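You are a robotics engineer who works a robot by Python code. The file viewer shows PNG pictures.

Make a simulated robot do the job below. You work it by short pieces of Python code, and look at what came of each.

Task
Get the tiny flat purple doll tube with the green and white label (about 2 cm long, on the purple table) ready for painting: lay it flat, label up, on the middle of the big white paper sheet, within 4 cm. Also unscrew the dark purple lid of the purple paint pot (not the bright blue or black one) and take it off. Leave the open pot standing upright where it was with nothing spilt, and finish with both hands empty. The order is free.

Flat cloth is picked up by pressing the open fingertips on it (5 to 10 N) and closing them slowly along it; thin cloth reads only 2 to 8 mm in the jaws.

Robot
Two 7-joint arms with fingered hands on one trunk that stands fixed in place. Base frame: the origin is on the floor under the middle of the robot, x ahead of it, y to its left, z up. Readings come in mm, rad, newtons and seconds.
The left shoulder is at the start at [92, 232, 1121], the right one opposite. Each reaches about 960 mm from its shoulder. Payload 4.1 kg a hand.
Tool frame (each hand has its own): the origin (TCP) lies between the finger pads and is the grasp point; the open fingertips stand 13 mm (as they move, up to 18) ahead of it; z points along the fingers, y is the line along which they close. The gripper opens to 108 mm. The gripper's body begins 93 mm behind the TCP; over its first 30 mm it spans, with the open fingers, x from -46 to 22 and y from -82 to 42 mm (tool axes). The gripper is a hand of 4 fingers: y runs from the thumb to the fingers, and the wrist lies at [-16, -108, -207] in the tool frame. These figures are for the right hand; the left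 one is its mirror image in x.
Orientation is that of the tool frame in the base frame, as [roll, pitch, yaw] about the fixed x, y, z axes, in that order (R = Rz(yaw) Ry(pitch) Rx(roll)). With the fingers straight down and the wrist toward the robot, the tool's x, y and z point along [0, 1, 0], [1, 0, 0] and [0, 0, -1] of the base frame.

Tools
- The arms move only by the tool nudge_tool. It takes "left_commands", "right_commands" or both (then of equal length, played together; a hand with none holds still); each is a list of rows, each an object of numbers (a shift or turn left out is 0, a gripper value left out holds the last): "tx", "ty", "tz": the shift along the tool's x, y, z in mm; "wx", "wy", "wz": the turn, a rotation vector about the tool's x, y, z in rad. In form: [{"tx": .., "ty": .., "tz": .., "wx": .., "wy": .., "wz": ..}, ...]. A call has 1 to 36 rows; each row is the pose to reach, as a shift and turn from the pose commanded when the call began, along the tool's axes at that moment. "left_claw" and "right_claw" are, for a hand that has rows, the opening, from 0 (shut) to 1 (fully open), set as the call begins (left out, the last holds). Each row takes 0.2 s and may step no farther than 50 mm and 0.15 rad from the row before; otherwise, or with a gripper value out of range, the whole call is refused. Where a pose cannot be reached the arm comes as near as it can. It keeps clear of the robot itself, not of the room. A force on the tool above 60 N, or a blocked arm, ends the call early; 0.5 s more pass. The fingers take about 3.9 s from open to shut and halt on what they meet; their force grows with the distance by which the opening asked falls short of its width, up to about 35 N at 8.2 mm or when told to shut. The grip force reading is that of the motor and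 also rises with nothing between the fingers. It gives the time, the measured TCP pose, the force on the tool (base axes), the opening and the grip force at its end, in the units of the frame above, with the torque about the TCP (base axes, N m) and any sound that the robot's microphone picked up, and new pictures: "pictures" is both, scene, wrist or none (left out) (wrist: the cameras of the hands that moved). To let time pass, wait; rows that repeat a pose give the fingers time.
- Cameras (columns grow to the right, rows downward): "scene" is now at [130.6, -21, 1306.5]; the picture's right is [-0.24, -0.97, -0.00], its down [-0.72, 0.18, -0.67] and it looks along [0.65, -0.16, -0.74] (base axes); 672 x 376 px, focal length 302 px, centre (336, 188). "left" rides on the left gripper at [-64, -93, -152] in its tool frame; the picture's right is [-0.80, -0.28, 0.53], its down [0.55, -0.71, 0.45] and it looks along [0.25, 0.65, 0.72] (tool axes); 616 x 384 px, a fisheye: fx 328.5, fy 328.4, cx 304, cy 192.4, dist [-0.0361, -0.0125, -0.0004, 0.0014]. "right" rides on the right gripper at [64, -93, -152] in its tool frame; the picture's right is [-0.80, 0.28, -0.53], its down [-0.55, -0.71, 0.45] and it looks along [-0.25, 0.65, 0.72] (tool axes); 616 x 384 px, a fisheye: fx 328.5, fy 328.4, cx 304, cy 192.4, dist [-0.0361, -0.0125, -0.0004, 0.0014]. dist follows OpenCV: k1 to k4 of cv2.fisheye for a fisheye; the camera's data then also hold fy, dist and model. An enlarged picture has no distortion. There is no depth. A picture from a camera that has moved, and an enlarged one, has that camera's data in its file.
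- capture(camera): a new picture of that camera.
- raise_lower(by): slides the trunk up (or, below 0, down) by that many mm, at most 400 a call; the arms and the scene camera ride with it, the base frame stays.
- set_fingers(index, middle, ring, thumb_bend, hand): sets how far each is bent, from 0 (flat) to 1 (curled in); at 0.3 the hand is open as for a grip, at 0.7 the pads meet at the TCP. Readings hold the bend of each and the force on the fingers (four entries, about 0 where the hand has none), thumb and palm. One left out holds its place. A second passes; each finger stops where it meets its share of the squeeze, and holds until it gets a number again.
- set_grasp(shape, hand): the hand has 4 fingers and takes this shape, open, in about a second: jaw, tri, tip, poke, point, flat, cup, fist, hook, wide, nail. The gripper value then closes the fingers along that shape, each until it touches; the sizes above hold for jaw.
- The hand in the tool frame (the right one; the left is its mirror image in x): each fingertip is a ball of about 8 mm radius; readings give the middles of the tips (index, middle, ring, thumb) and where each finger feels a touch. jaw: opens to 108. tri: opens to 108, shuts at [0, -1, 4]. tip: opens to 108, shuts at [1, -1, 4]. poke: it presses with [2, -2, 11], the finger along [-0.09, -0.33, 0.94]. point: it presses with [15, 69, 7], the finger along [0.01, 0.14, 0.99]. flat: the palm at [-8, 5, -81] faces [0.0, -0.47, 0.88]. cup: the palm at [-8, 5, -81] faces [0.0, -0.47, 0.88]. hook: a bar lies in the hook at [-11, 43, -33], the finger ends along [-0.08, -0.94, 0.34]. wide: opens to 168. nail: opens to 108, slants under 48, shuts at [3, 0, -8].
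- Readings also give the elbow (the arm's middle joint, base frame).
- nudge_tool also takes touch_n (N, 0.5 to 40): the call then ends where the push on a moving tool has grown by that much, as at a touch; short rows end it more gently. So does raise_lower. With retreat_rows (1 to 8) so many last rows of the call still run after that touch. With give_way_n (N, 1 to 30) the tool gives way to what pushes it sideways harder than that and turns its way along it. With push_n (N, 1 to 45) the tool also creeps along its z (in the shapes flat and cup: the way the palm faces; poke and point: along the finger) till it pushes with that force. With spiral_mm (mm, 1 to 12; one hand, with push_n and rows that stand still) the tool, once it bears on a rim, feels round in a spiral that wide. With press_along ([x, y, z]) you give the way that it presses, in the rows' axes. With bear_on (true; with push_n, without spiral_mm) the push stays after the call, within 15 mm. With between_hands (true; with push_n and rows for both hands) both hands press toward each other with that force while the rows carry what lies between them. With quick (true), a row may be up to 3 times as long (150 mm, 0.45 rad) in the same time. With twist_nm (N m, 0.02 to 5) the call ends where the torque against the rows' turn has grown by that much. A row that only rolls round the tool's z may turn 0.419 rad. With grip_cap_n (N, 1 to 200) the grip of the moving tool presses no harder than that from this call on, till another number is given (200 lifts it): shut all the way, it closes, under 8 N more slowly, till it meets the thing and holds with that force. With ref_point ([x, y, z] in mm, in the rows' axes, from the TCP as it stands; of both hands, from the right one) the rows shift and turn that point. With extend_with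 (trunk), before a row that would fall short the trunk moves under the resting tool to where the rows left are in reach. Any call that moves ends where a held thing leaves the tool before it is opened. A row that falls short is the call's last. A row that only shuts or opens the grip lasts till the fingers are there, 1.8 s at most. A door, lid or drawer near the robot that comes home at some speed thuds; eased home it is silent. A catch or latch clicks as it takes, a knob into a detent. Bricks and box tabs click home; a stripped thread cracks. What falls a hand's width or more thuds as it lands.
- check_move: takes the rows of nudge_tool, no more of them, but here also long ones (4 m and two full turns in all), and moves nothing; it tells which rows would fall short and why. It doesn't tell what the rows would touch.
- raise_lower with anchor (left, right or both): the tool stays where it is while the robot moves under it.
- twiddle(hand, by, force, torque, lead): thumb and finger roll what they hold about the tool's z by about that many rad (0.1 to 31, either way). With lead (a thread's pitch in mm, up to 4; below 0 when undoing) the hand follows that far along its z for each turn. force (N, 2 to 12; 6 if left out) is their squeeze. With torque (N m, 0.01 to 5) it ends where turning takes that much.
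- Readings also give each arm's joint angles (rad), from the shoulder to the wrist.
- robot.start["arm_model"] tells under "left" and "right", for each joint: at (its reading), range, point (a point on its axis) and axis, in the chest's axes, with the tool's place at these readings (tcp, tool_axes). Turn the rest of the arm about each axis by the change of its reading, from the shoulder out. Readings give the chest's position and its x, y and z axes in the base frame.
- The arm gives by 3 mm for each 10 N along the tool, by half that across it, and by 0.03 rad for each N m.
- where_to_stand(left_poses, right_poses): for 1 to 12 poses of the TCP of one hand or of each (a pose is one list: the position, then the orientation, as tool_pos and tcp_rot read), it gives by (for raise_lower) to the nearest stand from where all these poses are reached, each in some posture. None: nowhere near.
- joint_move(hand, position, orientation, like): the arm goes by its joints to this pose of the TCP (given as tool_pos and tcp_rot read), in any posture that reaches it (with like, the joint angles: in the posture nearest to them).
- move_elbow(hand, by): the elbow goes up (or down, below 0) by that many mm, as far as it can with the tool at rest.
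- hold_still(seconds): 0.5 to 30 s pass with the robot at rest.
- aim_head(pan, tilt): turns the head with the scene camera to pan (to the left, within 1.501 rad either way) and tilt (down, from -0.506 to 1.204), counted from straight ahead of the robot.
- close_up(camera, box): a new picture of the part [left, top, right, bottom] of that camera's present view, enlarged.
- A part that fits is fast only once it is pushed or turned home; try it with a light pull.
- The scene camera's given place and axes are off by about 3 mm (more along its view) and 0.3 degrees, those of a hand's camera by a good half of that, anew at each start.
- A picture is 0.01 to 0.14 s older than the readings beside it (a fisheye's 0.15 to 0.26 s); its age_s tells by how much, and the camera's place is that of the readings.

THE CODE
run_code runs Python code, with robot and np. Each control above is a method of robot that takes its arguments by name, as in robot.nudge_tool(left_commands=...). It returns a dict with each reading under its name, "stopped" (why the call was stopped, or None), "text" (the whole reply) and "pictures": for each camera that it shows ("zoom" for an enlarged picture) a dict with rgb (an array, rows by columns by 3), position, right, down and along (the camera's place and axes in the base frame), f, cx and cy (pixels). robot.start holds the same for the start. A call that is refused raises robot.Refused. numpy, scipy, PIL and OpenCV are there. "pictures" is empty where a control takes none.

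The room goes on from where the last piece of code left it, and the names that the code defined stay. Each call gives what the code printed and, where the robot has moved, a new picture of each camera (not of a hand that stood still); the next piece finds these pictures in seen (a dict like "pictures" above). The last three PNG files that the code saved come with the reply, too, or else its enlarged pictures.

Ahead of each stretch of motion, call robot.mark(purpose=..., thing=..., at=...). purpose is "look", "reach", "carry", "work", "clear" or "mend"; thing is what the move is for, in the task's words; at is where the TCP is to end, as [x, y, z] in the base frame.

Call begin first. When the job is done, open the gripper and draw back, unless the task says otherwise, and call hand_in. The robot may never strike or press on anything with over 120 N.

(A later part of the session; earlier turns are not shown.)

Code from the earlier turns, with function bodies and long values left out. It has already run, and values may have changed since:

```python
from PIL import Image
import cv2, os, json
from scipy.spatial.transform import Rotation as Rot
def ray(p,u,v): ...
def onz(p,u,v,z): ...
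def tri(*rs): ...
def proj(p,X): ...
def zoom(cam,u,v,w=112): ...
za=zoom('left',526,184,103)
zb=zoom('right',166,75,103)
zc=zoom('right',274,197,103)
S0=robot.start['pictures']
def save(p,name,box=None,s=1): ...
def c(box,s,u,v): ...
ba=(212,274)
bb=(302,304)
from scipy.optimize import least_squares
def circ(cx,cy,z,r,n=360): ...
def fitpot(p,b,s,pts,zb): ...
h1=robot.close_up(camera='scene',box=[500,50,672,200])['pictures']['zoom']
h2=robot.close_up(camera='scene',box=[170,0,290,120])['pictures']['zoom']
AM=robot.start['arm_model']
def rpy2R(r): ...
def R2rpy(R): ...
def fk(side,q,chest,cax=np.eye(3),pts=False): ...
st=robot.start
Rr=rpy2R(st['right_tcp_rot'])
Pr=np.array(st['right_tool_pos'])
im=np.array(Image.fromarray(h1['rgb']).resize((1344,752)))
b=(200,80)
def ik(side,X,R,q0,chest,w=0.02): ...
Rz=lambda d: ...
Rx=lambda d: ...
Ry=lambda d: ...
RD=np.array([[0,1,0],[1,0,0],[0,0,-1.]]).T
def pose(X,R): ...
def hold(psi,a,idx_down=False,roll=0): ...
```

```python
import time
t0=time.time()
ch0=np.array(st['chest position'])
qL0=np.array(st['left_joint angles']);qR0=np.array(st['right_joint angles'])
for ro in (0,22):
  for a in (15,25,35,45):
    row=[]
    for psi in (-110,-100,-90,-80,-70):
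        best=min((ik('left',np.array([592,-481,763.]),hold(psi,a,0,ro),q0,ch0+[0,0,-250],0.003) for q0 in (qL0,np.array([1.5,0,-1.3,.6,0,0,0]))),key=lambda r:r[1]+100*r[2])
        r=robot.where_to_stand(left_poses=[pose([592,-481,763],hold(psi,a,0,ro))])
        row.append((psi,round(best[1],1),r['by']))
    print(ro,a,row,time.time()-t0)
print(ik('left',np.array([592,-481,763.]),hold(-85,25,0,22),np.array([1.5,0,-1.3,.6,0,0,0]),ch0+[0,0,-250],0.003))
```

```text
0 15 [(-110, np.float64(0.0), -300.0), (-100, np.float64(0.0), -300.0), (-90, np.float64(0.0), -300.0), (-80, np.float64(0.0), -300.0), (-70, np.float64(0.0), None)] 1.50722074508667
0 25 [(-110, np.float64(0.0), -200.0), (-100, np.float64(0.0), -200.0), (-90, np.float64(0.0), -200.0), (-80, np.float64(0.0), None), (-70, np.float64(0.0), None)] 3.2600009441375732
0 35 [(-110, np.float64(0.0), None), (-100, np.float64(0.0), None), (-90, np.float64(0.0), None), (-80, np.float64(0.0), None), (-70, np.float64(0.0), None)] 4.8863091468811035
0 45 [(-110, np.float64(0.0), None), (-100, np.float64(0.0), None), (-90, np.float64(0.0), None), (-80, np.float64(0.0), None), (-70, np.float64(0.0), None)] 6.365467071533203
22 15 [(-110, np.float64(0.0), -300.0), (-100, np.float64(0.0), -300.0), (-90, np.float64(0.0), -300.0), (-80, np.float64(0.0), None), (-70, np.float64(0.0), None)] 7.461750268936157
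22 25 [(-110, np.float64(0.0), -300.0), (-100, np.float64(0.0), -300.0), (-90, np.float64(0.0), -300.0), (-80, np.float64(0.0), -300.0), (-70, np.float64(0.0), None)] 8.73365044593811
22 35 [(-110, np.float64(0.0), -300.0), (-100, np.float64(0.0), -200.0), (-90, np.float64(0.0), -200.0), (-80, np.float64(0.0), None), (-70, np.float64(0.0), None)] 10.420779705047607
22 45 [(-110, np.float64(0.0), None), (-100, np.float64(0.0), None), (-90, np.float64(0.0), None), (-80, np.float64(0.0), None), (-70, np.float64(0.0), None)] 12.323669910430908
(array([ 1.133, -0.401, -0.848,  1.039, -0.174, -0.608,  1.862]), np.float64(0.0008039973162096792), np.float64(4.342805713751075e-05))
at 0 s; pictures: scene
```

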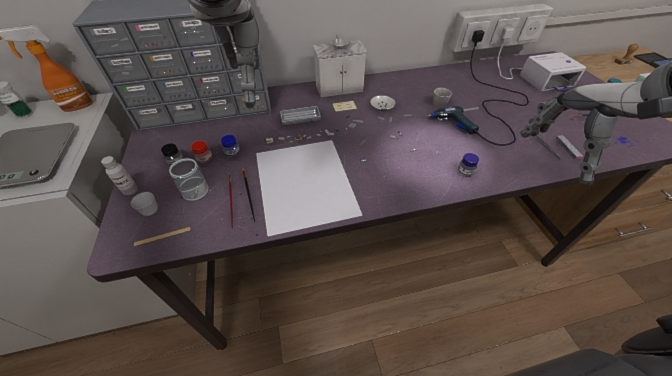

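```python
CMD={s:(np.array(st[s+'_tool_pos'],float),rpy2R(st[s+'_tcp_rot'])) for s in ('left','right')}
def row(side,X,R,base=None):
    P0,R0=base or CMD[side]
    t=R0.T@(np.array(X,float)-P0);w=Rot.from_matrix(R0.T@R).as_rotvec()
    return dict(zip(('tx','ty','tz','wx','wy','wz'),[float(v) for v in np.r_[t,w]]))
def chk(left=None,right=None):
    k={}
    if left: k['left_commands']=[row('left',*p) for p in left]
    if right: k['right_commands']=[row('right',*p) for p in right]
    return robot.check_move(**k)
for dz in (150,200,250,300):
  for psi,a in ((-95,25),(-95,35),(-105,35),(-95,45)):
    o=np.array([0,0,dz]);H=hold(psi,a)
    r=chk(left=[(np.array([653,-65,800])+o,Rz(-23.4)@RD),(np.array([592,-400,800])+o,H),(np.array([592,-481,763])+o,H)])
    print(dz,psi,a,r['text'])
print(r.keys())
```

```text
150 -95 25 every row is in reach
left fingertips at the last pose, as now bent (base frame): [[651.0, -493.0, 922.0], [653.0, -485.0, 905.0], [654.0, -474.0, 891.0], [530.0, -474.0, 908.0]]
150 -95 35 left hand would fall short: row 3 (row 3: the arm would meet the robot's body; short by 4.0 mm and 0.0 rad; another posture of the arm reaches the last pose; with extend_with the robot looks for a place from which the rows are in reach)
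left fingertips at the last pose, as now bent (base frame): [[651.0, -494.0, 921.0], [653.0, -483.0, 905.0], [654.0, -469.0, 893.0], [530.0, -472.0, 909.0]]
150 -105 35 left hand would fall short: row 3 (row 3: the arm would meet the robot's body; short by 4.0 mm and 0.0 rad; another posture of the arm reaches the last pose; with extend_with the robot looks for a place from which the rows are in reach)
left fingertips at the last pose, as now bent (base frame): [[648.0, -504.0, 921.0], [652.0, -494.0, 905.0], [655.0, -481.0, 893.0], [533.0, -462.0, 909.0]]
150 -95 45 left hand would fall short: row 3 (row 3: the arm would meet the robot's body; short by 24.0 mm and 0.0 rad; no clear posture reaches the last pose from here; it does with the tool turned by [-0.262, 0.017, 0.0] rad about the base axes; with extend_with the robot looks for a place from which the rows are in reach)
left fingertips at the last pose, as now bent (base frame): [[651.0, -494.0, 919.0], [653.0, -481.0, 906.0], [655.0, -466.0, 896.0], [531.0, -471.0, 909.0]]
200 -95 25 every row is in reach
left fingertips at the last pose, as now bent (base frame): [[651.0, -493.0, 972.0], [653.0, -485.0, 955.0], [654.0, -474.0, 941.0], [530.0, -473.0, 958.0]]
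200 -95 35 every row is in reach
left fingertips at the last pose, as now bent (base frame): [[651.0, -494.0, 971.0], [653.0, -483.0, 955.0], [654.0, -469.0, 943.0], [530.0, -472.0, 959.0]]
200 -105 35 every row is in reach
left fingertips at the last pose, as now bent (base frame): [[648.0, -504.0, 971.0], [651.0, -494.0, 955.0], [655.0, -481.0, 943.0], [532.0, -462.0, 959.0]]
200 -95 45 left hand would fall short: row 3 (row 3: the arm would meet the robot's body; short by 23.0 mm and 0.0 rad; no clear posture reaches the last pose from here; it does with the tool turned by [-0.262, 0.017, 0.0] rad about the base axes; with extend_with the robot looks for a place from which the rows are in reach)
left fingertips at the last pose, as now bent (base frame): [[651.0, -494.0, 969.0], [653.0, -481.0, 956.0], [654.0, -466.0, 946.0], [530.0, -471.0, 959.0]]
250 -95 25 every row is in reach
left fingertips at the last pose, as now bent (base frame): [[651.0, -492.0, 1022.0], [653.0, -485.0, 1005.0], [654.0, -473.0, 991.0], [530.0, -473.0, 1008.0]]
250 -95 35 every row is in reach
left fingertips at the last pose, as now bent (base frame): [[651.0, -493.0, 1021.0], [653.0, -483.0, 1005.0], [654.0, -469.0, 993.0], [530.0, -472.0, 1009.0]]
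250 -105 35 every row is in reach
left fingertips at the last pose, as now bent (base frame): [[647.0, -504.0, 1021.0], [651.0, -493.0, 1005.0], [655.0, -480.0, 993.0], [532.0, -462.0, 1009.0]]
250 -95 45 left hand would fall short: row 3 (row 3: the arm would meet the robot's body; short by 26.0 mm and 0.0 rad; no clear posture reaches the last pose from here; it does with the tool turned by [-0.262, 0.017, 0.0] rad about the base axes; with extend_with the robot looks for a place from which the rows are in reach)
left fingertips at the last pose, as now bent (base frame): [[651.0, -494.0, 1019.0], [653.0, -481.0, 1006.0], [654.0, -465.0, 996.0], [530.0, -471.0, 1009.0]]
300 -95 25 every row is in reach
left fingertips at the last pose, as now bent (base frame): [[651.0, -492.0, 1072.0], [652.0, -484.0, 1055.0], [653.0, -473.0, 1041.0], [530.0, -473.0, 1058.0]]
300 -95 35 left hand would fall short: row 3 (row 3: the arm would meet the robot's body; short by 4.0 mm and 0.0 rad; another posture of the arm reaches the last pose; with extend_with the robot looks for a place from which the rows are in reach)
left fingertips at the last pose, as now bent (base frame): [[651.0, -493.0, 1071.0], [653.0, -483.0, 1055.0], [654.0, -469.0, 1043.0], [530.0, -472.0, 1059.0]]
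300 -105 35 every row is in reach
left fingertips at the last pose, as now bent (base frame): [[647.0, -504.0, 1071.0], [651.0, -493.0, 1055.0], [655.0, -480.0, 1043.0], [532.0, -462.0, 1059.0]]
300 -95 45 left hand would fall short: row 3 (row 3: the arm would meet the robot's body; short by 33.0 mm and 0.0 rad; no clear posture reaches the last pose from here; it does with the tool turned by [-0.262, 0.017, 0.0] rad about the base axes; with extend_with the robot looks for a place from which the rows are in reach)
left fingertips at the last pose, as now bent (base frame): [[651.0, -494.0, 1069.0], [653.0, -481.0, 1056.0], [654.0, -465.0, 1046.0], [530.0, -471.0, 1059.0]]
dict_keys(['stopped', 'text', 'left hand would fall short', 'left fingertips at the last pose, as now bent (base frame)', 'pictures'])
at 0 s; pictures: scene
```

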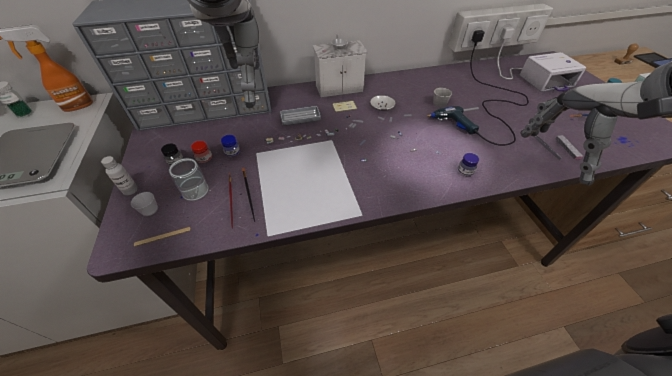

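```python
dz=220;o=np.array([0,0,dz])
def first(r): return r['text'].split('\n')[0][:400]
yaws=list(range(0,181,15))
print(first(chk(right=[(np.array([592,-481,792])+o,Rz(y)@RD) for y in yaws])))
yaws=list(range(0,-181,-15))
print(first(chk(right=[(np.array([592,-481,792])+o,Rz(y)@RD) for y in yaws])))
for psi,a in ((-100,35),(-100,38),(-110,38),(-100,41)):
    H=hold(psi,a)
    print(psi,a,first(chk(left=[(np.array([653,-65,800])+o,Rz(-23.4)@RD),(np.array([592,-400,800])+o,H),(np.array([592,-481,763])-4*H[:,2]+o,H)])))
H=hold(-100,35);PH=np.array([592,-481,763])-4*H[:,2]+o
for y in (-30,0,30,60,90,120):
    Rr_=Rz(y)@RD
    r=chk(left=[(np.array([653,-65,800])+o,Rz(-23.4)@RD),(np.array([592,-400,800])+o,H),(PH,H),(PH,H),(PH,H)],
          right=[(np.array([540,-560,870])+o,Rr_)]*3+[(np.array([592,-481,830])+o,Rr_),(np.array([592,-481,792])+o,Rr_)])
    print(y,[l[:330] for l in r['text'].split('\n') if 'fingertips' not in l])
print('tube',first(chk(left=[(np.array([689,-233,1040]),Rz(-23.4)@RD),(np.array([689,-233,755])+o,Rz(-23.4)@RD)])))
```

```text
right hand would fall short: row 8, 9, 10, 11, 12, 13 (row 8: joint 1, 2 at its end (1 is at the shoulder); short by 1.0 mm and 0.192 rad; another posture of the arm reaches the last pose; with extend_with the robot looks for a place from which the rows are in reach)
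right hand would fall short: row 9, 10, 11, 12, 13 (row 9: joint 1, 2 at its end (1 is at the shoulder); short by 1.0 mm and 0.07 rad; another posture of the arm reaches the last pose; with extend_with the robot looks for a place from which the rows are in reach)
-100 35 every row is in reach
-100 38 every row is in reach
-110 38 left hand would fall short: row 3 (row 3: the arm would meet the robot's body; short by 5.0 mm and 0.0 rad; no clear posture reaches the last pose from here; it does with the tool turned by [-0.052, -0.157, 0.209] rad about the base axes; with extend_with the robot looks for a place from which the rows are in reach)
-100 41 left hand would fall short: row 3 (row 3: the arm would meet the robot's body; short by 8.0 mm and 0.0 rad; no clear posture reaches the last pose from here; it does with the tool turned by [-0.209, -0.087, 0.14] rad about the base axes; with extend_with the robot looks for a place from which the rows are in reach)
-30 ['every row is in reach']
0 ['every row is in reach']
30 ['every row is in reach']
60 ['every row is in reach']
90 ['every row is in reach']
120 ['right hand would fall short: row 1, 2, 3 (row 1: joint 3, 6 at its end (1 is at the shoulder); short by 3.0 mm and 0.017 rad; another posture of the arm reaches the last pose; with extend_with the robot looks for a place from which the rows are in reach)']
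tube every row is in reach
at 0 s; pictures: scene
```

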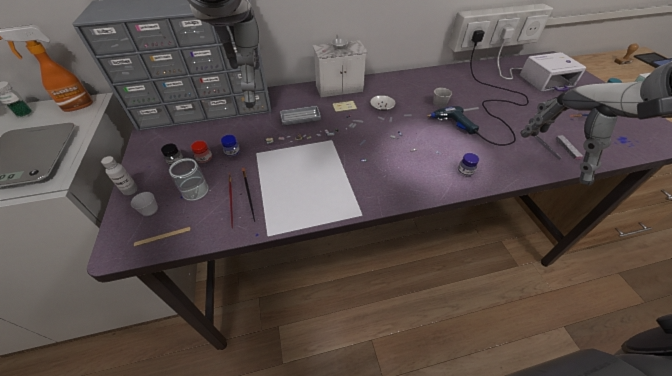

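```python
from scipy.spatial.transform import Slerp
from scipy.interpolate import CubicSpline, PchipInterpolator
LAST=dict(st)
def upd(r,show=('left','right')):
    LAST.update({k:v for k,v in r.items() if k!='pictures'})
    for s in ('left','right'):
        if s+'_tool_pos' in r: CMD[s]=(np.array(r[s+'_tool_pos'],float),rpy2R(r[s+'_tcp_rot']))
    for l in r['text'].split('\n'):
        if not any(l.startswith(s+'_') for s in ('left','right') if s not in show): print(l)
    return r
def path(side,wps,n=None,v=38,w=0.11):
    P0,R0=CMD[side]
    Ps=np.array([P0]+[p for p,_ in wps],float);Rs=Rot.from_matrix(np.array([R0]+[r for _,r in wps]))
    seg=[max(np.linalg.norm(Ps[i+1]-Ps[i])/v,(Rs[i].inv()*Rs[i+1]).magnitude()/w,1e-3) for i in range(len(wps))]
    s=np.r_[0,np.cumsum(seg)]
    n=n or int(np.ceil(s[-1]*1.35))+1
    u=np.linspace(0,1,n+1)[1:];u=0.45*u+0.55*(3*u**2-2*u**3);ss=np.clip(u*s[-1],0,s[-1])
    P=PchipInterpolator(s,Ps)(ss);R=Slerp(s,Rs)(ss).as_matrix()
    return list(zip(P,R))
def rows(side,ps): return [row(side,*p) for p in ps]
print(first(chk(right=[(CMD['right'][0]+[0,0,220],CMD['right'][1])])))
TUBE=np.array([690.,-232.7,752]);RT=Rz(-23.4)@RD
robot.mark(purpose='reach',thing='purple doll tube',at=[690,-233,752])
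r=upd(robot.set_grasp(shape='nail',hand='left'),('left',))
ps=path('left',[(np.array([690,-232.7,1040]),RT)],n=14)
print(first(chk(left=ps)))
r=upd(robot.nudge_tool(left_commands=rows('left',ps),left_claw=19/108),('left',))
```

```text
every row is in reach
t: 0.9
left_tool_pos: [609.1, 3.9, 1056.2]
left_tcp_rot: [-3.139, -0.003, 1.571]
left_contact_force: [0.1, -0.8, 0.3]
left_torque: [0.0, 0.02, -0.03]
left_width: 102.4
left_gripper_force: 0.0
left_shape: nail
left_bend: [0.3, 0.9, 0.94, 0.31]
left_finger forces: [0.0, 0.1, 0.0, 0.0, 0.1, 0.1]
left_fingertips: [[-0.4, 60.8, 3.0], [9.8, -3.7, -45.7], [27.0, -8.1, -57.3], [6.8, -60.9, 1.9]]
left_joint angles: [1.693, 0.74, -1.075, 1.676, -1.932, 1.627, -1.892]
left_elbow: [443.0, 347.4, 1221.8]
trunk travel left (down, up): [-605.0, 335.0]
chest position: [3.5, -1.8, 1096.6]
chest axes: [[1.0, 0.0, -0.0031], [0.0, 1.0, 0.0014], [0.0031, -0.0014, 1.0]]
head pan, tilt: [-0.246, 0.836]
every row is in reach
t: 5.0
left_tool_pos: [689.0, -231.0, 1041.5]
left_tcp_rot: [3.138, 0.002, 1.166]
left_contact_force: [0.4, -0.6, -0.1]
left_torque: [0.02, 0.04, 0.0]
left_width: 18.3
left_gripper_force: 0.0
left_shape: nail
left_bend: [0.71, 0.93, 0.95, 0.3]
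left_finger forces: [0.1, 0.0, 0.1, 0.0, 0.0, 0.1]
left_fingertips: [[-2.0, 18.5, -7.2], [9.1, -4.5, -51.0], [27.3, -6.7, -59.5], [-0.9, -18.4, -8.7]]
left_joint angles: [1.803, 0.171, -1.082, 0.84, -1.929, 1.278, -2.484]
left_elbow: [456.0, 127.1, 1195.3]
left joints allow a turn about the tool's z of: [0.349, -0.524]
trunk travel left (down, up): [-605.0, 335.0]
chest position: [3.4, -2.1, 1097.7]
chest axes: [[1.0, 0.0, -0.0033], [0.0, 1.0, 0.0023], [0.0033, -0.0023, 1.0]]
head pan, tilt: [-0.246, 0.836]
at 5 s; pictures: scene, left
```

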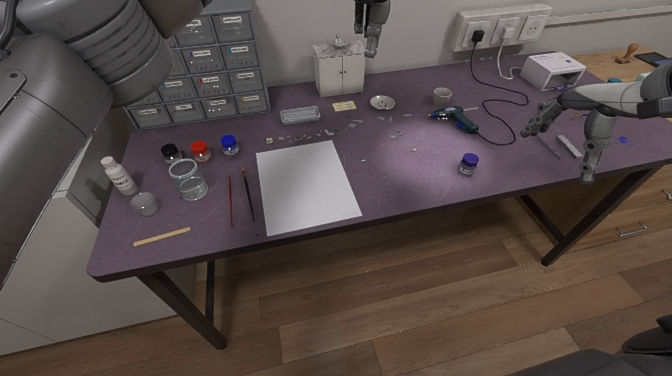

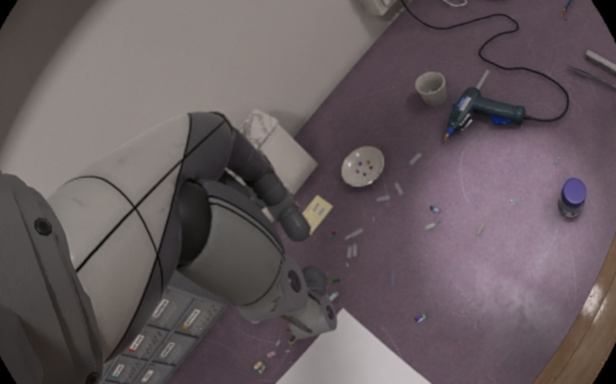

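```python
L1=seen['left']
zt1=zoom('left',420,318,103)
zp1=zoom('left',564,198,103)
robot.mark(purpose='reach',thing='purple doll tube',at=[690,-233,752])
r=upd(robot.raise_lower(by=-220,anchor='right'))
save(zt1,'a.png');save(zp1,'b.png')
```

```text
t: 5.9
left_tool_pos: [688.5, -231.7, 1033.4]
left_tcp_rot: [3.138, 0.002, 1.166]
left_contact_force: [-1.0, 0.1, 0.2]
left_torque: [0.01, 0.01, -0.01]
left_width: 18.3
left_gripper_force: 0.1
left_shape: nail
left_bend: [0.71, 0.93, 0.95, 0.3]
left_finger forces: [0.1, 0.0, 0.0, 0.0, 0.1, 0.1]
left_fingertips: [[-2.0, 18.5, -7.2], [9.1, -4.5, -51.0], [27.3, -6.7, -59.5], [-0.9, -18.4, -8.7]]
left_joint angles: [1.796, 0.166, -1.059, 0.84, -1.95, 1.29, -2.487]
left_elbow: [452.7, 128.0, 1187.4]
right_tool_pos: [408.4, -463.6, 969.7]
right_tcp_rot: [-3.141, -0.003, 1.572]
right_contact_force: [-0.1, -0.4, -0.2]
right_torque: [-0.02, -0.02, 0.01]
right_width: 107.9
right_gripper_force: 0.0
right_shape: jaw
right_bend: [0.3, 0.3, 0.3, 0.3]
right_finger forces: [0.1, 0.0, 0.1, 0.0, 0.0, 0.0]
right_fingertips: [[8.8, 61.5, 3.3], [-9.7, 61.6, 3.9], [-27.2, 62.3, 0.3], [-6.6, -61.3, 1.9]]
right_joint angles: [0.262, 2.566, -0.953, 2.403, 0.19, 0.019, 1.957]
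right_elbow: [36.9, -469.9, 1393.1]
right hand out of reach, approached as far as the arm can: row 1
trunk travel left (down, up): [-596.0, 344.0]
chest position: [3.6, -3.7, 1089.1]
chest axes: [[1.0, 0.0, -0.0033], [0.0, 1.0, 0.0025], [0.0033, -0.0025, 1.0]]
head pan, tilt: [-0.246, 0.836]
at 6 s; pictures: scene, left, a.png, b.png
```

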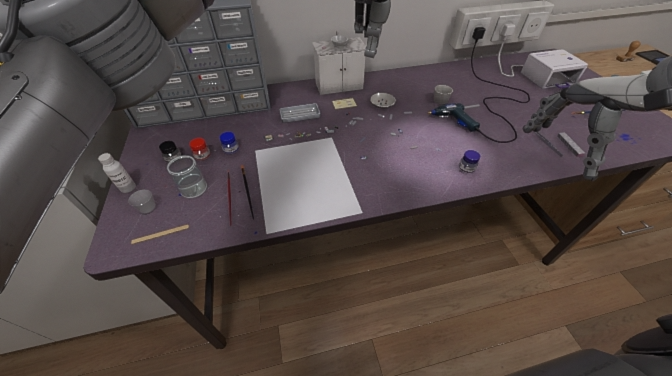

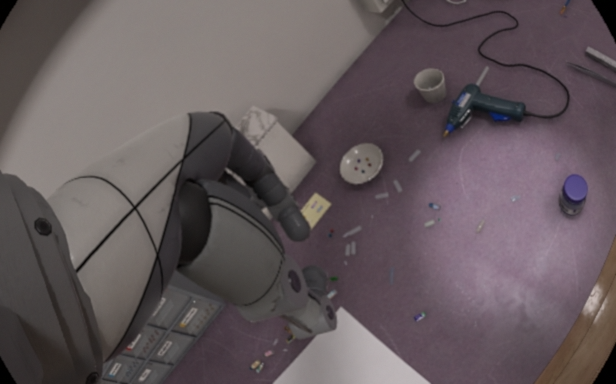

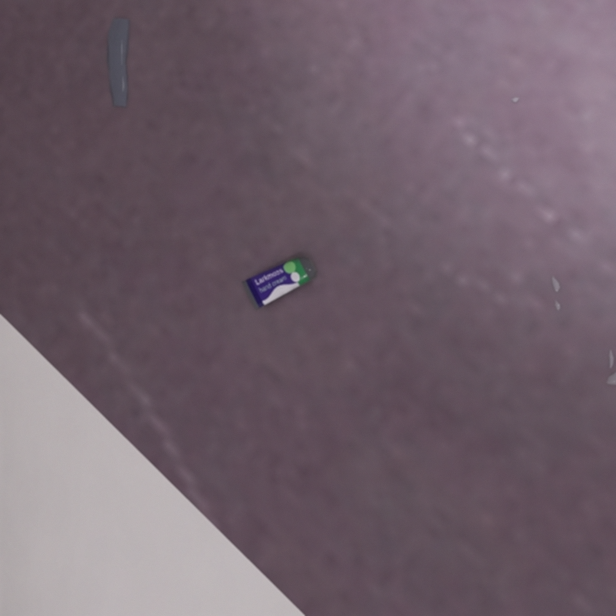

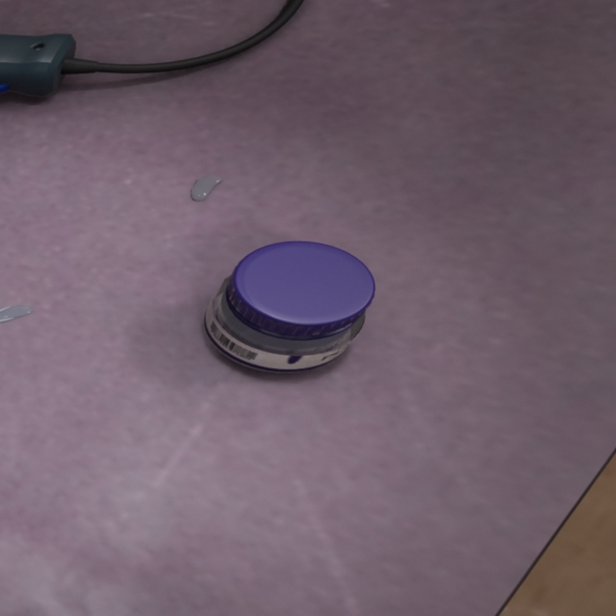

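```python
print('lid',tri(ray(zp1,304,282.5),ray(zc,353,274)),'tube dot',tri(ray(zt1,295,277),ray(za,*c(ba,8,527,297)),ray(zb,*c(bb,8,449,355))))
chL=ch0+[0,0,-220]
rg=np.array(AM['right']['range'])
rng=np.random.default_rng(0)
for y in (0,45,90,120):
    sol=[]
    for i in range(24):
        q,e,er=ik('right',np.array([592,-481,792.]),Rz(y)@RD,rng.uniform(rg[:,0],rg[:,1]),chL,0.004)
        if e<1 and er<0.01:
            m=np.min(np.minimum(q-rg[:,0],rg[:,1]-q));sol.append((m,q,fk('right',q,chL,pts=True)[2][3]))
    sol.sort(key=lambda s:-s[0]);print('yaw',y)
    for s in sol[:7]: print('  ',round(s[0],2),s[1],s[2].round())
```

```text
lid (array([ 589.833, -480.293,  793.985]), [0.26777764639838264, 0.26777764639857304]) tube dot (array([ 687.321, -236.238,  752.99 ]), [0.8632198103635715, 0.3416894776512795, 0.6251580150827141])
yaw 0
   0.47 [ 0.981  1.75  -0.875  2.045  1.414 -1.012  0.705] [ 157. -603.  978.]
   0.32 [ 2.191  0.312  2.243  1.635 -1.497 -1.144 -1.498] [ 410. -196. 1117.]
   0.13 [1.593 0.06  1.652 2.025 2.181 1.874 1.528] [ 471. -173.  887.]
   0.12 [ 0.584  0.963  0.184  1.994  0.972 -1.889  0.398] [ 273. -537.  732.]
   0.11 [ 1.35   1.75  -1.291  1.645 -1.445  0.947 -2.893] [ 167. -596.  998.]
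   0.09 [ 0.593  0.937  0.2    1.992  0.95  -1.915  0.38 ] [ 278. -530.  726.]
   0.09 [ 1.798  1.753 -1.821  1.648 -1.388  0.859 -2.91 ] [ 166. -589. 1024.]
yaw 45
   0.85 [ 1.524  1.682 -1.661  1.406 -0.721  1.024  2.153] [ 194. -589. 1000.]
   0.81 [ 1.599  1.683 -1.758  1.411 -0.694  1.008  2.136] [ 194. -587. 1006.]
   0.79 [ 0.863  1.615 -0.591  1.725  1.998 -1.184 -0.428] [ 190. -603.  942.]
   0.77 [ 1.199  1.659 -1.228  1.383 -0.843  1.101  2.227] [ 196. -596.  972.]
   0.74 [ 1.053  1.633 -1.019  1.369 -0.912  1.148  2.264] [ 198. -598.  956.]
   0.73 [ 1.273  1.696 -1.123  1.727  2.128 -1.055 -0.506] [ 185. -595.  989.]
   0.73 [ 1.273  1.696 -1.123  1.727  2.128 -1.055 -0.506] [ 185. -595.  989.]
yaw 90
   0.45 [ 1.58   1.453 -1.796  1.046 -0.52   1.559  1.354] [ 275. -557.  994.]
   0.4 [ 1.791  1.432 -2.169  1.077 -0.351  1.498  1.256] [ 276. -545. 1025.]
   0.38 [ 1.395  1.441 -1.468  1.019 -0.665  1.623  1.429] [ 277. -563.  966.]
   0.35 [ 1.814  1.427 -2.212  1.081 -0.33   1.491  1.243] [ 277. -543. 1029.]
   0.3 [ 1.214  1.398 -1.118  0.988 -0.833  1.706  1.502] [ 282. -565.  935.]
   0.13 [ 1.009  1.266 -0.585  0.943 -1.152  1.879  1.6  ] [ 299. -558.  882.]
   0.05 [ 0.964  1.197 -0.388  0.93  -1.298  1.961  1.627] [ 309. -550.  861.]
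yaw 120
   0.16 [ 1.68   1.303 -1.626  1.091  2.514 -1.848 -1.895] [ 323. -517. 1015.]
   0.16 [ 1.719  1.271 -2.109  0.843 -0.463  1.852  0.814] [ 329. -514. 1010.]
   0.12 [ 1.587  1.312 -1.45   1.106  2.442 -1.884 -1.839] [ 321. -525.  998.]
   0.07 [ 1.536  1.283 -1.694  0.804 -0.684  1.933  0.914] [ 330. -525.  976.]
   0.03 [ 1.445  1.272 -1.483  0.785 -0.799  1.98   0.958] [ 331. -527.  959.]
   0.0 [ 1.398  1.263 -1.368  0.776 -0.864  2.007  0.98 ] [ 333. -528.  949.]
   0.0 [ 1.335  1.283 -0.97   1.136  2.253 -2.007 -1.697] [ 322. -536.  949.]
at 6 s; pictures: none, as the robot has not moved
```

```python
PW=np.array([580,-500,960.]);RW=Rz(50)@RD
qq=np.array([1.6,1.7,-1.8,1.4,-0.6,1.1,2.0])
for d in (-220,-110,-9):
    qq,e,er=ik('right',PW,RW,qq,ch0+[0,0,d],0.004);print(d,qq,round(e,2),fk('right',qq,ch0+[0,0,d],pts=True)[2][3].round())
robot.mark(purpose='reach',thing='dark purple lid of the purple paint pot',at=list(PW))
r=upd(robot.joint_move(hand='right',position=list(PW),orientation=[float(v) for v in R2rpy(RW)],like=[float(v) for v in qq]),('right',))
if not r['stopped']:
    robot.mark(purpose='reach',thing='purple doll tube',at=[690,-233,822])
    r=upd(robot.raise_lower(by=-211,anchor='right'))
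```

```text
-220 [ 1.9    1.614 -1.738  1.091 -0.717  1.461  2.137] 0.0 [ 212. -566. 1047.]
-110 [ 1.728  1.688 -1.796  1.3   -0.661  1.205  2.049] 0.0 [ 191. -584. 1130.]
-9 [ 1.552  1.687 -1.845  1.404 -0.581  0.984  1.917] 0.0 [ 191. -590. 1209.]
t: 9.5
right_tool_pos: [579.7, -499.5, 959.4]
right_tcp_rot: [3.137, -0.004, 2.445]
right_contact_force: [-0.2, 0.0, 0.9]
right_torque: [0.01, 0.01, -0.01]
right_width: 107.9
right_gripper_force: 0.1
right_shape: jaw
right_bend: [0.3, 0.3, 0.3, 0.3]
right_finger forces: [0.1, 0.1, 0.1, 0.0, 0.0, 0.1]
right_fingertips: [[8.8, 61.5, 3.3], [-9.7, 61.6, 3.9], [-27.2, 62.3, 0.3], [-6.6, -61.3, 1.9]]
right_joint angles: [1.518, 1.703, -1.785, 1.421, -0.604, 0.991, 1.936]
right_elbow: [184.0, -590.7, 1207.5]
trunk travel left (down, up): [-596.0, 344.0]
chest position: [3.7, -3.5, 1089.7]
chest axes: [[1.0, 0.0, -0.0042], [0.0, 1.0, 0.0029], [0.0042, -0.0029, 1.0]]
head pan, tilt: [-0.246, 0.836]
t: 13.1
left_tool_pos: [687.8, -230.6, 822.2]
left_tcp_rot: [3.138, 0.002, 1.166]
left_contact_force: [-0.4, 0.2, 0.4]
left_torque: [0.0, 0.01, 0.0]
left_width: 18.3
left_gripper_force: 0.0
left_shape: nail
left_bend: [0.71, 0.93, 0.95, 0.3]
left_finger forces: [0.0, 0.0, 0.0, 0.0, 0.1, 0.0]
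left_fingertips: [[-2.0, 18.5, -7.2], [9.1, -4.5, -51.0], [27.3, -6.7, -59.5], [-0.9, -18.4, -8.7]]
left_joint angles: [1.794, 0.168, -1.059, 0.843, -1.951, 1.29, -2.485]
left_elbow: [451.9, 126.9, 973.5]
right_tool_pos: [580.3, -499.6, 961.0]
right_tcp_rot: [3.137, -0.004, 2.445]
right_contact_force: [-0.1, 0.5, -0.3]
right_torque: [-0.01, 0.01, 0.01]
right_width: 107.9
right_gripper_force: 0.0
right_shape: jaw
right_bend: [0.3, 0.3, 0.3, 0.3]
right_finger forces: [0.1, 0.1, 0.0, 0.0, 0.0, 0.1]
right_fingertips: [[8.8, 61.5, 3.3], [-9.7, 61.6, 3.9], [-27.2, 62.3, 0.3], [-6.6, -61.3, 1.9]]
right_joint angles: [1.869, 1.623, -1.669, 1.105, -0.742, 1.473, 2.157]
right_elbow: [211.2, -568.6, 1045.8]
trunk travel left (down, up): [-385.0, 555.0]
chest position: [3.1, -2.8, 879.3]
chest axes: [[1.0, 0.0, -0.0043], [0.0, 1.0, 0.0029], [0.0043, -0.0029, 1.0]]
head pan, tilt: [-0.246, 0.836]
at 13 s; pictures: scene, right, left
```

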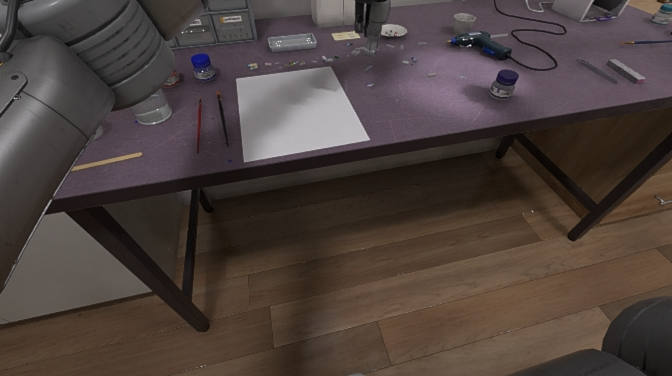

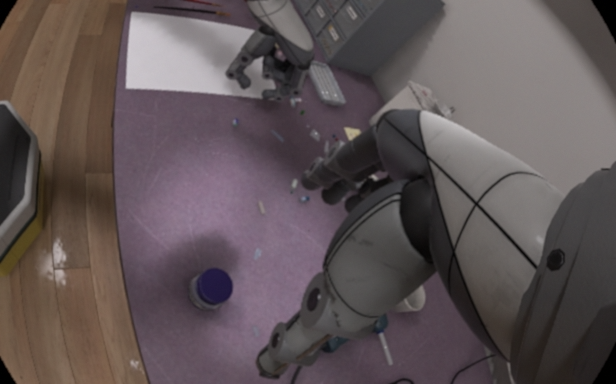

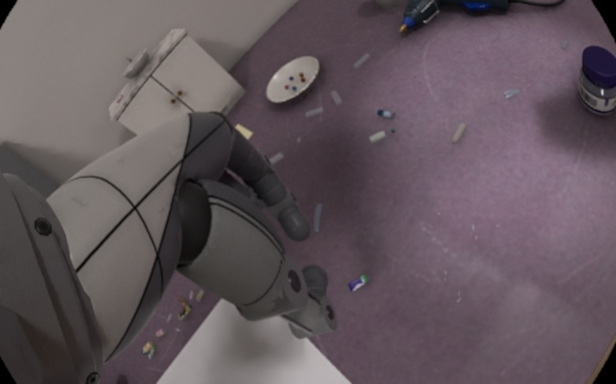

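```python
zt2=zoom('left',340,275,130)
zh=zoom('right',262,75,130)
zp2=zoom('right',213,288,103)
def tips(side):
    P,R=np.array(LAST[side+'_tool_pos']),rpy2R(LAST[side+'_tcp_rot'])
    return np.array([P+R@np.array(t) for t in LAST[side+'_fingertips']])
def over(p,name,pts=(),balls=(),s=1.5,curves=()):
    im=np.array(Image.fromarray(p['rgb']).resize((int(p['rgb'].shape[1]*s),int(p['rgb'].shape[0]*s)),Image.BICUBIC))
    for X in pts:
        u=(proj(p,X)[0]+.5)*s;cv2.drawMarker(im,(int(u[0]),int(u[1])),(255,0,0),cv2.MARKER_CROSS,9,1)
    cs=list(curves)
    for X in balls:
        d=X-np.array(p['position']);d/=np.linalg.norm(d);a=np.cross(d,[0.3,0.1,1]);a/=np.linalg.norm(a);b_=np.cross(d,a)
        t=np.linspace(0,6.29,40);cs.append(X+8*(np.outer(np.cos(t),a)+np.outer(np.sin(t),b_)))
    for C in cs:
        u=(proj(p,C)+.5)*s;cv2.polylines(im,[u.astype(np.int32)],False,(0,255,0),1)
    Image.fromarray(im).save(name)
over(zt2,'a.png',[TUBE],tips('left')[[0,3]]);over(zh,'b.png',[TUBE],tips('left'));save(zp2,'c.png',s=1.5)
```

```text
at 13 s; pictures: a.png, b.png, c.png
```

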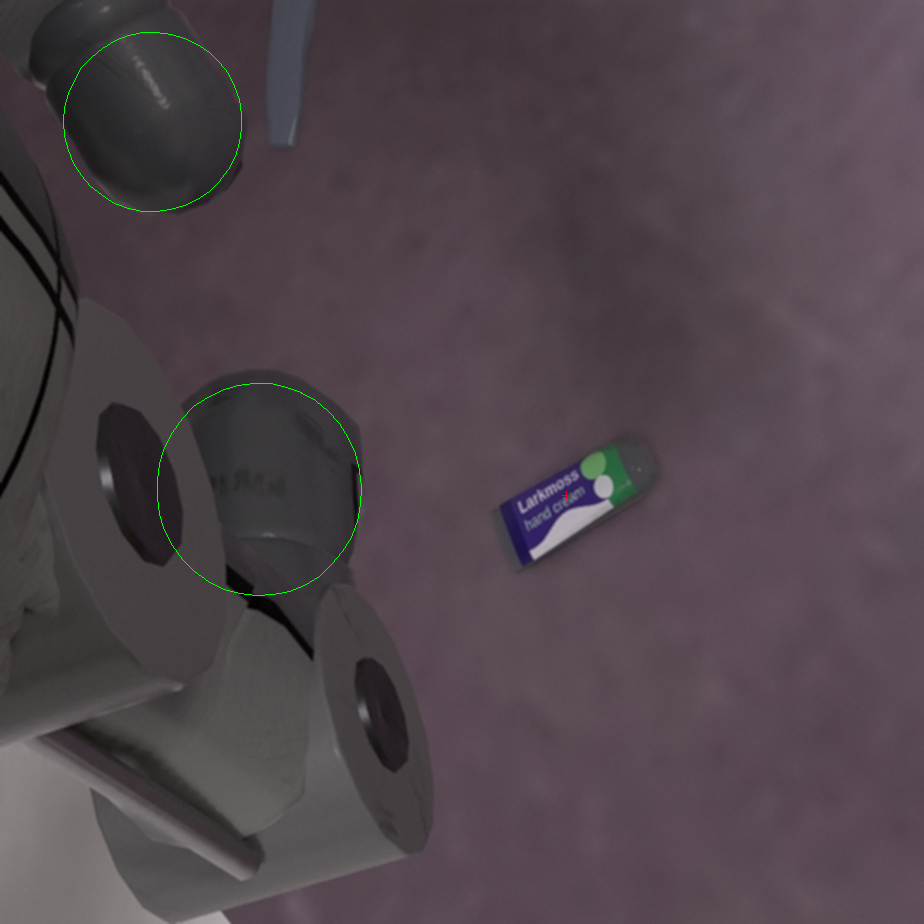

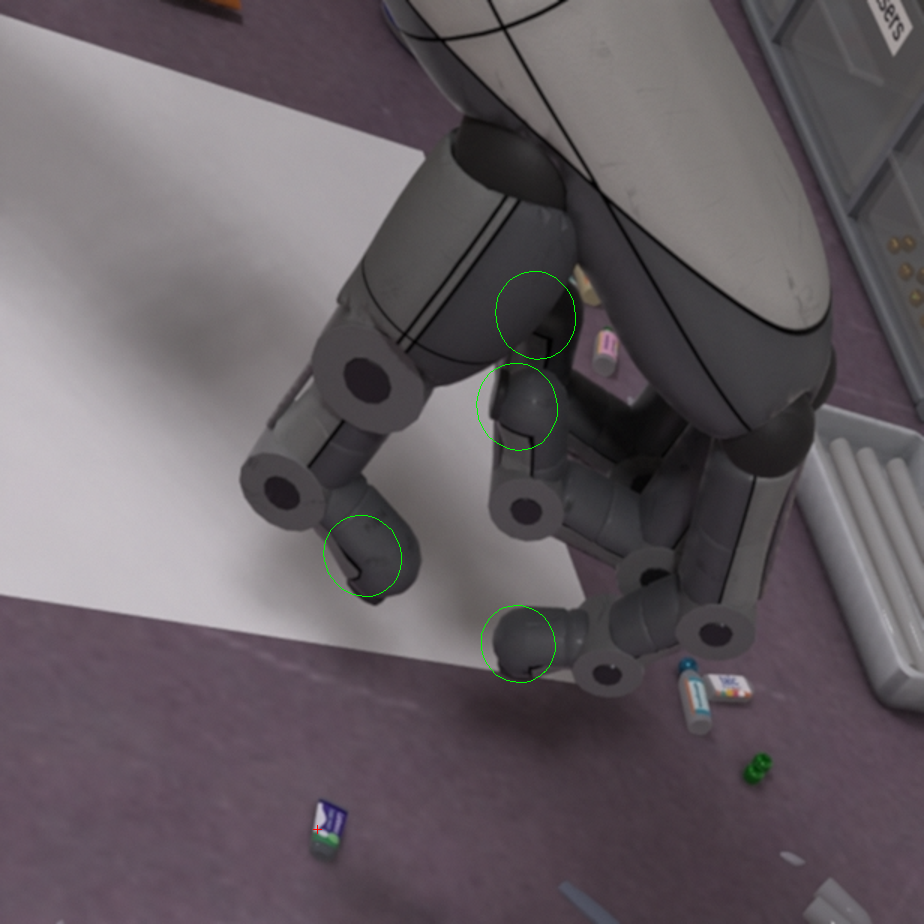

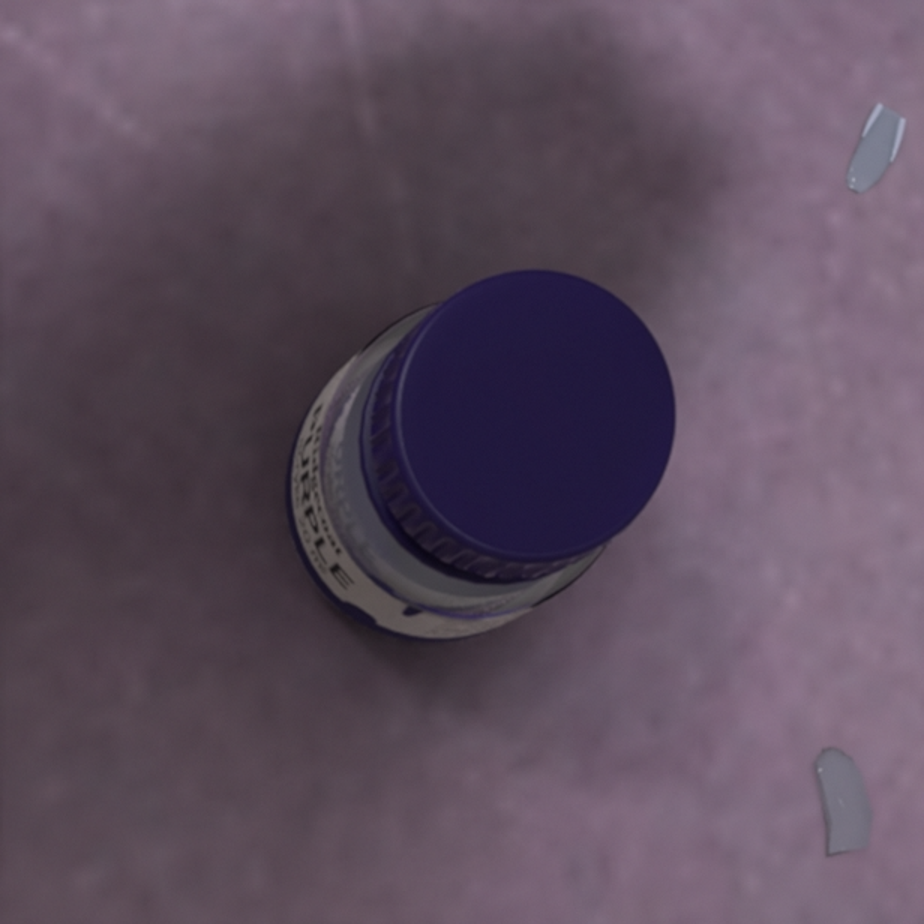

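```python
e1=onz(zt2,*c((0,0),1.5,503,543),751.5);e2=onz(zt2,*c((0,0),1.5,650,461),752)
print(e1,e2,np.degrees(np.arctan2(*(e1-e2)[[1,0]])))
print('dot',tri(ray(zt2,*c((0,0),1.5,603,487)),ray(zt1,295,277),ray(za,*c(ba,8,527,297)),ray(zb,*c(bb,8,449,355)),ray(zh,*c((0,0),1.5,324,836))))
print('lid',tri(ray(zp1,304,282.5),ray(zc,353,274),ray(zp2,*c((0,0),1.5,536,413))))
TUBE=(e1+e2)/2;G=TUBE-1.0*RT[:,0]
P=G+2.3*RT[:,0];P[2]=756.5;print(TUBE,P)
robot.mark(purpose='reach',thing='purple doll tube',at=list(P))
ps=path('left',[(P+[0,0,25],RT),(P,RT)],n=7)
r=upd(robot.nudge_tool(left_commands=rows('left',ps)),('left',))
zt3=zoom('left',312,258,110);zh3=zoom('right',238,112,103)
print(tips('left'))
over(zt3,'a.png',[G],tips('left')[[0,3]]);over(zh3,'b.png',[G])
```

```text
[ 692.776 -223.958  751.5  ] [ 684.79  -241.629  752.   ] 65.68097569962221
dot (array([ 687.693, -236.263,  753.343]), [1.0066714590666885, 1.1794841370280373, 0.16451635212063084, 0.7264184888993139, 2.4082436249681254])
lid (array([ 590.516, -479.863,  794.788]), [0.6616268460913428, 1.1989788723155776, 1.7186997524670478])
[ 688.783 -232.793  751.75 ] [ 689.3 -231.6  756.5]
t: 15.0
left_tool_pos: [689.1, -233.9, 756.4]
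left_tcp_rot: [3.141, 0.002, 1.157]
left_contact_force: [-0.2, 0.0, -0.8]
left_torque: [-0.02, 0.02, -0.01]
left_width: 18.3
left_gripper_force: 0.2
left_shape: nail
left_bend: [0.71, 0.93, 0.95, 0.3]
left_finger forces: [0.0, 0.0, 0.1, 0.0, 0.0, 0.0]
left_fingertips: [[-2.0, 18.5, -7.2], [9.1, -4.5, -51.0], [27.3, -6.7, -59.5], [-0.9, -18.4, -8.7]]
left_joint angles: [1.71, 0.152, -1.117, 0.885, -1.993, 1.216, -2.44]
left_elbow: [460.5, 133.3, 941.9]
left joints allow a turn about the tool's z of: [0.349, -0.698]
trunk travel left (down, up): [-385.0, 555.0]
chest position: [3.1, -2.8, 879.3]
chest axes: [[1.0, 0.0, -0.0043], [0.0, 1.0, 0.0029], [0.0043, -0.0029, 1.0]]
head pan, tilt: [-0.246, 0.836]
[[ 705.236 -243.155  763.615]
 [ 688.652 -223.653  807.379]
 [ 693.958 -206.087  815.841]
 [ 671.893 -227.308  765.091]]
at 15 s; pictures: scene, left, a.png, b.png
```

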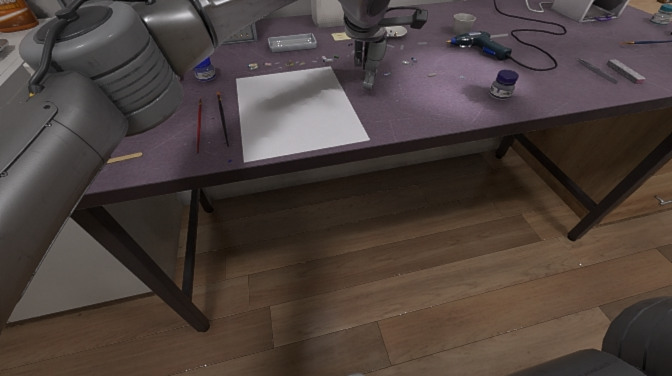

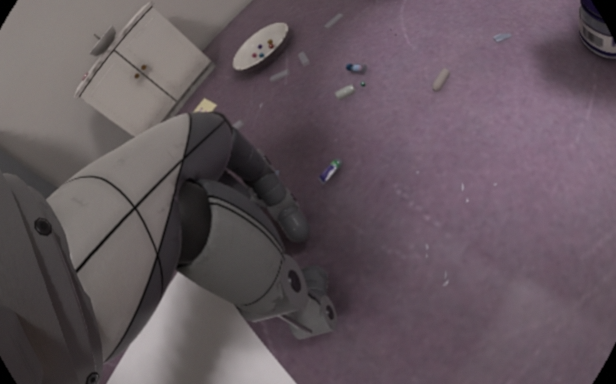

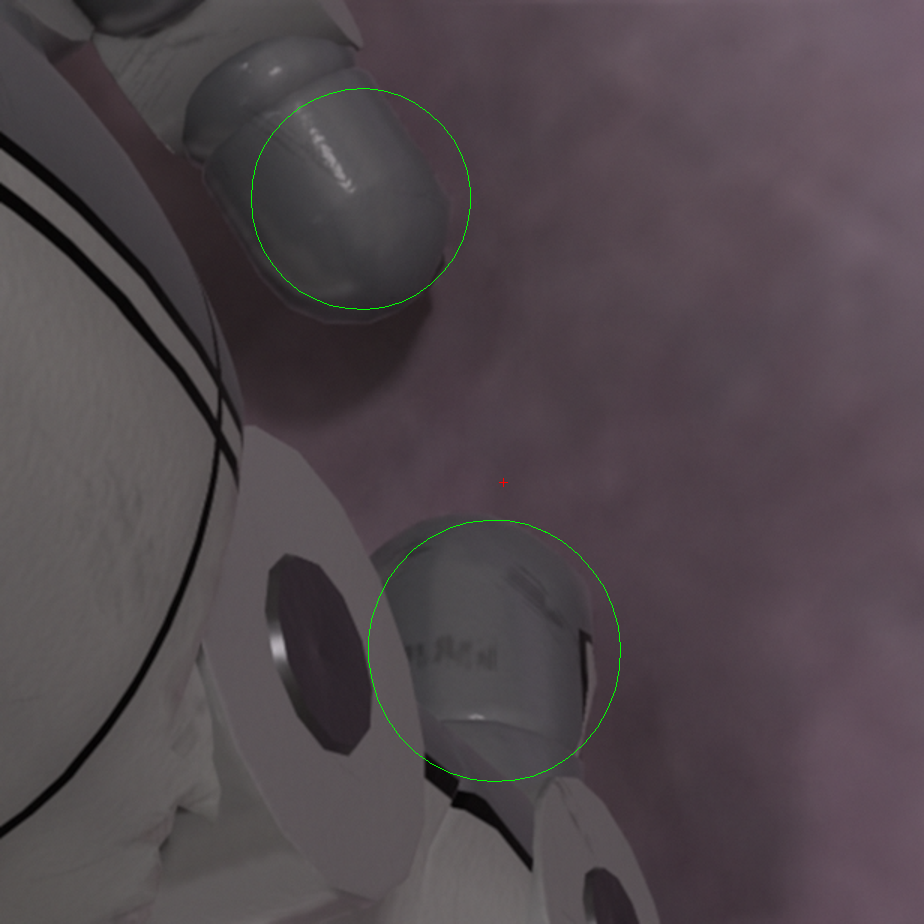

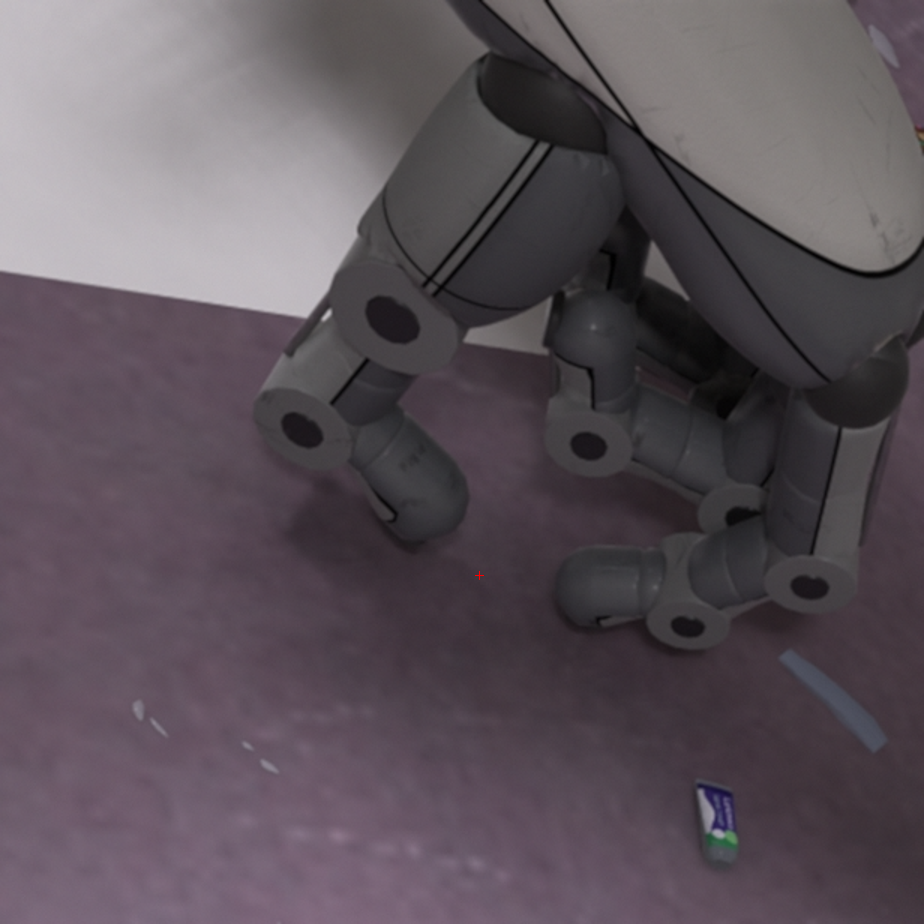

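```python
zt4=zoom('left',330,171,103)
zs4=zoom('scene',385,78,112)
save(zt4,'a.png',s=1.5);save(zs4,'b.png',s=2)
print(onz(zh3,*c((0,0),1.5,717,820),752), onz(seen['left'],330,171,752))
print(zt4['position'],zt4['age_s'],zt3['position'],seen['left']['position'])
cp=robot.capture(camera='scene')['pictures']['scene'];save(cp,'c.png',(150,0,672,190),2.5)
```

```text
[ 724.146 -285.582  752.   ] [ 724.688 -282.982  752.   ]
[ 579.1 -254.2  909.4] 0.185 [ 579.1 -254.2  909.4] [ 579.1 -254.2  909.4]
at 15 s; pictures: a.png, b.png, c.png
```

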